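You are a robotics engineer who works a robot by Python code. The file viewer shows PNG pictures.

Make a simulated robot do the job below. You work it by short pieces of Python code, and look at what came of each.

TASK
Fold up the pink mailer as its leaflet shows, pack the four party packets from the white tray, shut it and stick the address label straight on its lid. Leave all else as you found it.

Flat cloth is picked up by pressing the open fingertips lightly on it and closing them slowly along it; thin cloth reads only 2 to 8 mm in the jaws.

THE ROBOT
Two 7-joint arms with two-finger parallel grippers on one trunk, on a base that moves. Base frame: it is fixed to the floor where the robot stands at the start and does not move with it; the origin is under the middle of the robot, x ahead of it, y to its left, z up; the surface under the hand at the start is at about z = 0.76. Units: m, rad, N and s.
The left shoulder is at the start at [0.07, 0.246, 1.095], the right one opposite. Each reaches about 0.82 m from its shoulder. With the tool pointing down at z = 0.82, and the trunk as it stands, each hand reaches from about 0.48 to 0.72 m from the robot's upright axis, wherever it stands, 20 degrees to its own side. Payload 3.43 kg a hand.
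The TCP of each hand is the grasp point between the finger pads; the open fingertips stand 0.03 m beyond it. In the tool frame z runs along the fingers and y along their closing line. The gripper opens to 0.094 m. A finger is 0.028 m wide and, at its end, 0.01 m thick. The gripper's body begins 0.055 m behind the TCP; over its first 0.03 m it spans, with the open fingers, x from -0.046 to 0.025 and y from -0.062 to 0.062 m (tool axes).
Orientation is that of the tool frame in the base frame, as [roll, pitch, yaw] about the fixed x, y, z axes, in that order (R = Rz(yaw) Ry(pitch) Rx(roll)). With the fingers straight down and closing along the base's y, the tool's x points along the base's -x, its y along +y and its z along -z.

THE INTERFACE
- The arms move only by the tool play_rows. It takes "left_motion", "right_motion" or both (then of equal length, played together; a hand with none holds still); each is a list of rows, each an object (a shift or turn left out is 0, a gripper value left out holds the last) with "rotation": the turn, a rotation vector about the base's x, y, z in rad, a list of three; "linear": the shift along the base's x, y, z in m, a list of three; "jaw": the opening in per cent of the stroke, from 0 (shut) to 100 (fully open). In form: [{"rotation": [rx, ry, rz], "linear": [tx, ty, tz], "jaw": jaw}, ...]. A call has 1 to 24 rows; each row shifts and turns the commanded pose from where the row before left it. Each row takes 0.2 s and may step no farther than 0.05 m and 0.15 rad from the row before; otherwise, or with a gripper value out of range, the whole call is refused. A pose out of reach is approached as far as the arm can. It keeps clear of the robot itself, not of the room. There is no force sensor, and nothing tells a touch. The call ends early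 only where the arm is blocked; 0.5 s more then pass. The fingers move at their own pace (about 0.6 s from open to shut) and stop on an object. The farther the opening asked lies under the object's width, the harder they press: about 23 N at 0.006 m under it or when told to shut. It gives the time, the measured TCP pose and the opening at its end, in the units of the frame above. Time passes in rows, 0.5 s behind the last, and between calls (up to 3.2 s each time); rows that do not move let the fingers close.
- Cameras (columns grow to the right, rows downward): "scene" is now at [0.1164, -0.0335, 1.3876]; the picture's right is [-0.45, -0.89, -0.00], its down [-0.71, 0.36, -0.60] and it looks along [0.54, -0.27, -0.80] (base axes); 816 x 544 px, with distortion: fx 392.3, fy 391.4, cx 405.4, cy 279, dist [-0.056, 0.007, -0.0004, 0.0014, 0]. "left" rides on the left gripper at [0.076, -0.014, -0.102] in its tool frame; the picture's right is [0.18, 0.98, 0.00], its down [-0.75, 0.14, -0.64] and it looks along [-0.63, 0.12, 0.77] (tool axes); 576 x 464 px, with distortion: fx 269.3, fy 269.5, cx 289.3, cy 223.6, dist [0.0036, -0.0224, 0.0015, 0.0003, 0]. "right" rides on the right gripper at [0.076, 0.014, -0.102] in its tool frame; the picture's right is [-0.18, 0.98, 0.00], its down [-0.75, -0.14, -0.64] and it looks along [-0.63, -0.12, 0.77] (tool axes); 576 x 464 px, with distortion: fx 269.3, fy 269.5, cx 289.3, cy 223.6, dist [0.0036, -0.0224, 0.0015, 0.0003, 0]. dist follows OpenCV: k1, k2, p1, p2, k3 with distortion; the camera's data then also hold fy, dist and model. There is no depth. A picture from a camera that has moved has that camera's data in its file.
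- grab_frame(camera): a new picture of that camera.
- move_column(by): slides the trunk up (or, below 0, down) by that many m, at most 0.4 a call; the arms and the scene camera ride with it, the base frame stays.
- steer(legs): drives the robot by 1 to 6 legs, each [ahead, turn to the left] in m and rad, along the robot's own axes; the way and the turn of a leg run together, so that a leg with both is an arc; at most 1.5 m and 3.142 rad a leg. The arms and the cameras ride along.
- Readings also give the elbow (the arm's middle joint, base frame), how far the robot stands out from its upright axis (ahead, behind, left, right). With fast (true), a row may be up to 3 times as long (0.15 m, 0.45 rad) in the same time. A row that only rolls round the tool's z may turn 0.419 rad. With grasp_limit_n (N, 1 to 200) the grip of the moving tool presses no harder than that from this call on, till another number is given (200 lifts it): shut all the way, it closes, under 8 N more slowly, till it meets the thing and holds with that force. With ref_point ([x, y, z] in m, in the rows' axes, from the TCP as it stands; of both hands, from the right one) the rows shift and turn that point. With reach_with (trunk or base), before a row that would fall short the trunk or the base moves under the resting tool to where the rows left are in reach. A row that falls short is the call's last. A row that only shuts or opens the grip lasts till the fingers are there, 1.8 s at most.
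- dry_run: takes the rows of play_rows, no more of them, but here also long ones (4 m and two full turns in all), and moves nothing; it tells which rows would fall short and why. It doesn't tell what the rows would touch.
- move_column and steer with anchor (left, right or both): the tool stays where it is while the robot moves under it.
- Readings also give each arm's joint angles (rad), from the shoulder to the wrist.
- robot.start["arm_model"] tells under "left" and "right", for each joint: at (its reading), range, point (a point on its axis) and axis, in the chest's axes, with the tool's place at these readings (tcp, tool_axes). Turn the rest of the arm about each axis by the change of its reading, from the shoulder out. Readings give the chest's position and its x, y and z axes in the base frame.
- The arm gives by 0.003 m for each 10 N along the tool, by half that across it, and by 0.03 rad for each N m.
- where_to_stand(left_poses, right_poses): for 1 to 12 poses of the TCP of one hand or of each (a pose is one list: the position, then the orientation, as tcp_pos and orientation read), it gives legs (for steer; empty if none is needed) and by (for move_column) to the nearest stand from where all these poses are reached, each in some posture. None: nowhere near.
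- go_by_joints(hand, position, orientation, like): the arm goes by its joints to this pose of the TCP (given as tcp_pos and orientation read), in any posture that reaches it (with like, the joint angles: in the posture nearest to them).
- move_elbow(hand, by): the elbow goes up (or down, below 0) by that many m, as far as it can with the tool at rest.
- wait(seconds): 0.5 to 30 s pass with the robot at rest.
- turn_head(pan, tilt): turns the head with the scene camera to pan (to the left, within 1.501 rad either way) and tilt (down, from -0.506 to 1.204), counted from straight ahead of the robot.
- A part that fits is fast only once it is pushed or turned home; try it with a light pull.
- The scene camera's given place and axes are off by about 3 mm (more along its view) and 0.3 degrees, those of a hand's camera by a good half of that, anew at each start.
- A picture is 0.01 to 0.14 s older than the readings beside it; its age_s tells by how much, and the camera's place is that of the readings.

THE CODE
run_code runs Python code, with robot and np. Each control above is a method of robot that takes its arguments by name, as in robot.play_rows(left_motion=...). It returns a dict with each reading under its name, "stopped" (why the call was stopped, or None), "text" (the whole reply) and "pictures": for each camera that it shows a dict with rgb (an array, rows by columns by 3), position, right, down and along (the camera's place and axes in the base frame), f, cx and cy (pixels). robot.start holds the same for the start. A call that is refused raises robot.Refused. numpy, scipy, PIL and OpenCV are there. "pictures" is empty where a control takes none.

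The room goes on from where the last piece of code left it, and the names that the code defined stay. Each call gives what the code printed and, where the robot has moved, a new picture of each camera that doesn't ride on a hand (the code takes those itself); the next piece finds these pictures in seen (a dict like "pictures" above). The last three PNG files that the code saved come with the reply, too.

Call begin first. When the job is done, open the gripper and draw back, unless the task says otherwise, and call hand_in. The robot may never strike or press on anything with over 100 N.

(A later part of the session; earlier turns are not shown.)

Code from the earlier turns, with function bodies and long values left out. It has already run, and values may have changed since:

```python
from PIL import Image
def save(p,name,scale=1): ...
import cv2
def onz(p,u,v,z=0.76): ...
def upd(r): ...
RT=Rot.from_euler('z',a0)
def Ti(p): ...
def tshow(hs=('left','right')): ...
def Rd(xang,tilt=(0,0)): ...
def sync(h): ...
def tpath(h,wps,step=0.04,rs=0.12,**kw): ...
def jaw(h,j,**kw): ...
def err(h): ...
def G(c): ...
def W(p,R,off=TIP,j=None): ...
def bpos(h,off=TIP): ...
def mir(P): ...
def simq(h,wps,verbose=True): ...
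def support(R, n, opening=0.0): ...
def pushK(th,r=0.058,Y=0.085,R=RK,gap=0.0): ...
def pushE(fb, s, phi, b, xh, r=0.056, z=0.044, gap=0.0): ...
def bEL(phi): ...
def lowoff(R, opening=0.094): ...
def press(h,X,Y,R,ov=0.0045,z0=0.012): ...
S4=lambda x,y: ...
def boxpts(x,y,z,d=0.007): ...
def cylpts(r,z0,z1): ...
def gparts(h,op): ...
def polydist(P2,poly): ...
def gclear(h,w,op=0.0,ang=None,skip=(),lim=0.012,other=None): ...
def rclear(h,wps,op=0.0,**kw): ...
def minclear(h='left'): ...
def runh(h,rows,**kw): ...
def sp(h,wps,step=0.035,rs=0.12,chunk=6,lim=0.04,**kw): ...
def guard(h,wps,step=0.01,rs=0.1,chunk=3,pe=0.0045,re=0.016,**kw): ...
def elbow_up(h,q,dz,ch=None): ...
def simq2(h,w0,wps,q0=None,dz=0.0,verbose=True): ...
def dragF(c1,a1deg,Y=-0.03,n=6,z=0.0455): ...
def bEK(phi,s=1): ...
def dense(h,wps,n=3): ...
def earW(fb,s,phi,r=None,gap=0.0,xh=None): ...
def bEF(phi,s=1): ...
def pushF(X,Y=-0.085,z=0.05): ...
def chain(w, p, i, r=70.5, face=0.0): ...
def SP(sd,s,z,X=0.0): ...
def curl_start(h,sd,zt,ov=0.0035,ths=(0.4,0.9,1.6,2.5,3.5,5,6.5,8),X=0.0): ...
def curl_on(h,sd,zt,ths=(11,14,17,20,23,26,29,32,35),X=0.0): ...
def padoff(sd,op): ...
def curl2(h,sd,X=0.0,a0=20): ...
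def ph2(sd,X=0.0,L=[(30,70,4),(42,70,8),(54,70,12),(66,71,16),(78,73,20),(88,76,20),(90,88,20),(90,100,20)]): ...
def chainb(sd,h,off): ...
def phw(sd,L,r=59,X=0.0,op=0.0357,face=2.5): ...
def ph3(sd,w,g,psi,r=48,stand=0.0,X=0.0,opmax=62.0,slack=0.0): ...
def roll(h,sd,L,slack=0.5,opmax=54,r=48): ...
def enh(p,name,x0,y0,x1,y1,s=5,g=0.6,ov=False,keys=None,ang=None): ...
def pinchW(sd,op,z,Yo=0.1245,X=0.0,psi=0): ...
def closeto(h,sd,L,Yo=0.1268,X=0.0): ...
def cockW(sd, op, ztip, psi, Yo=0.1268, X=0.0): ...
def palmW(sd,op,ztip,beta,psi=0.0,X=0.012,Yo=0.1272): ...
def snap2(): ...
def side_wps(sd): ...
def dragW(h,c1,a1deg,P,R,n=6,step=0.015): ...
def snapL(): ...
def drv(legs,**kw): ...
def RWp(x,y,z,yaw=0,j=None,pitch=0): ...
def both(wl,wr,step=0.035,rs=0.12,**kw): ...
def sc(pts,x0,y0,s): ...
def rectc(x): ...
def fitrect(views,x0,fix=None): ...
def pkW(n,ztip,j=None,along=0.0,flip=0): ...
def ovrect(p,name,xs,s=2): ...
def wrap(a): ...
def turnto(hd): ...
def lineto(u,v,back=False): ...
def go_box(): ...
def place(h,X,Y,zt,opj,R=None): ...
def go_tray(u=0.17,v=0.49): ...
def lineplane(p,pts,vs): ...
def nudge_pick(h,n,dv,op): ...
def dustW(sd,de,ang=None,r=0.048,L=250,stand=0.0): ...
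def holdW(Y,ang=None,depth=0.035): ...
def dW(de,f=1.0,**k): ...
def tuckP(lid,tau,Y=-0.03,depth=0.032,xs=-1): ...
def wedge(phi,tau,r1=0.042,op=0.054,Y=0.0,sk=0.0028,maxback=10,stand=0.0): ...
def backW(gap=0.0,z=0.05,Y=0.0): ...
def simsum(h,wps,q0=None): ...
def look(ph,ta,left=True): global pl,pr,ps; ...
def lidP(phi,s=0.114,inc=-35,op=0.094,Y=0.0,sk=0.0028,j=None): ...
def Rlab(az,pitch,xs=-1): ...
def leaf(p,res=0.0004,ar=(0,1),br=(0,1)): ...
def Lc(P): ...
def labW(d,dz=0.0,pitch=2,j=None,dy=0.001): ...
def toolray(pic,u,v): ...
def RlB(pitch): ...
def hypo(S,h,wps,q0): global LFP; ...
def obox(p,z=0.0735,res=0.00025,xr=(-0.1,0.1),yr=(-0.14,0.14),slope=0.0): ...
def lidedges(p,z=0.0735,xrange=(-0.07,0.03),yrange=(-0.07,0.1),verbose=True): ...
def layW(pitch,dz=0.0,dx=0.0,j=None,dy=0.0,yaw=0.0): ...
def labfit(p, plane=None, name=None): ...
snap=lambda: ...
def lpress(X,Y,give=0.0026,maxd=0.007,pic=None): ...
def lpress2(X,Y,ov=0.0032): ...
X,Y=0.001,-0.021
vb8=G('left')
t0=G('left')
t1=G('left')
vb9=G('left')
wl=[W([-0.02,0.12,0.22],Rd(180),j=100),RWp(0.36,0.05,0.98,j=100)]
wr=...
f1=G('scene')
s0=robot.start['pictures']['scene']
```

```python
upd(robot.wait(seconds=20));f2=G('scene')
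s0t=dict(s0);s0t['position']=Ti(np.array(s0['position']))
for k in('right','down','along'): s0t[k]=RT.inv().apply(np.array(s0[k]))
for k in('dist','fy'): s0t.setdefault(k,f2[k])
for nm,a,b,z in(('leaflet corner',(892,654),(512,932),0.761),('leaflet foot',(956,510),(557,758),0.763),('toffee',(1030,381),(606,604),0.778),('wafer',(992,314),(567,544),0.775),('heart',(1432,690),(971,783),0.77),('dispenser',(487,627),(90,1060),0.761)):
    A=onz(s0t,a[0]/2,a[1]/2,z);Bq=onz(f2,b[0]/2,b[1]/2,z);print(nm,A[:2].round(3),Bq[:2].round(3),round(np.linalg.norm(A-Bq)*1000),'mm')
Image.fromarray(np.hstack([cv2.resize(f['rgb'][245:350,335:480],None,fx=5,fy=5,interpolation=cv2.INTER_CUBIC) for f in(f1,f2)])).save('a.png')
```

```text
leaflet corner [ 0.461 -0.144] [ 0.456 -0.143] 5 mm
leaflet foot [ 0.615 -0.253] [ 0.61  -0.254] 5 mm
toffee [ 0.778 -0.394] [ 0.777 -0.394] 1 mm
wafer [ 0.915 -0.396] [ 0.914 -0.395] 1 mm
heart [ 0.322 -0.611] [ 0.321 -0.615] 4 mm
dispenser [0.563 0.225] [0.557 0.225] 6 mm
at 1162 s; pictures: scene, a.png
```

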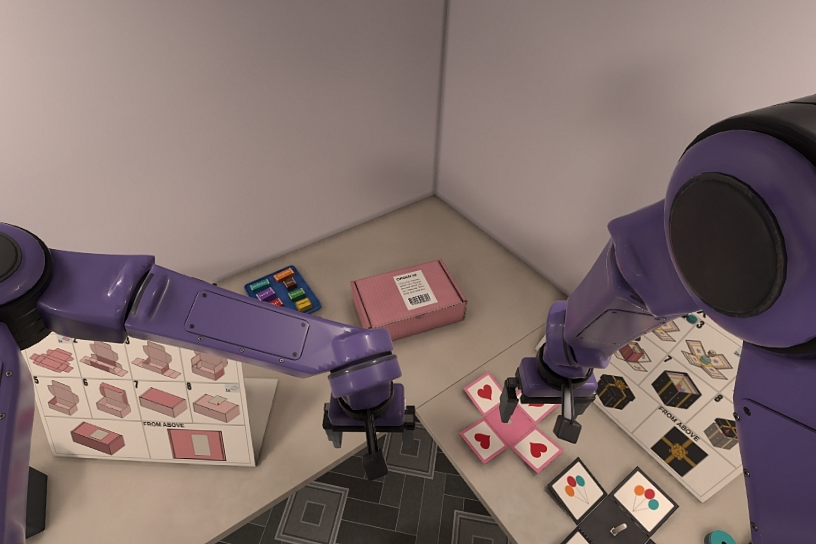

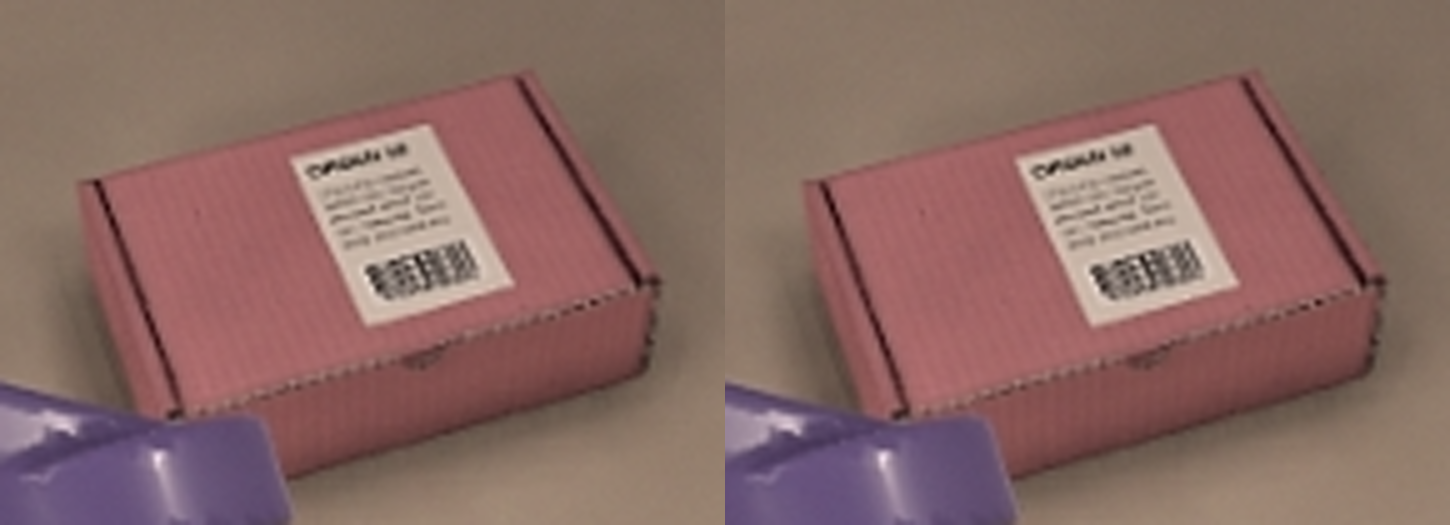

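Request:
hand_in()

```text
Handed in.
```

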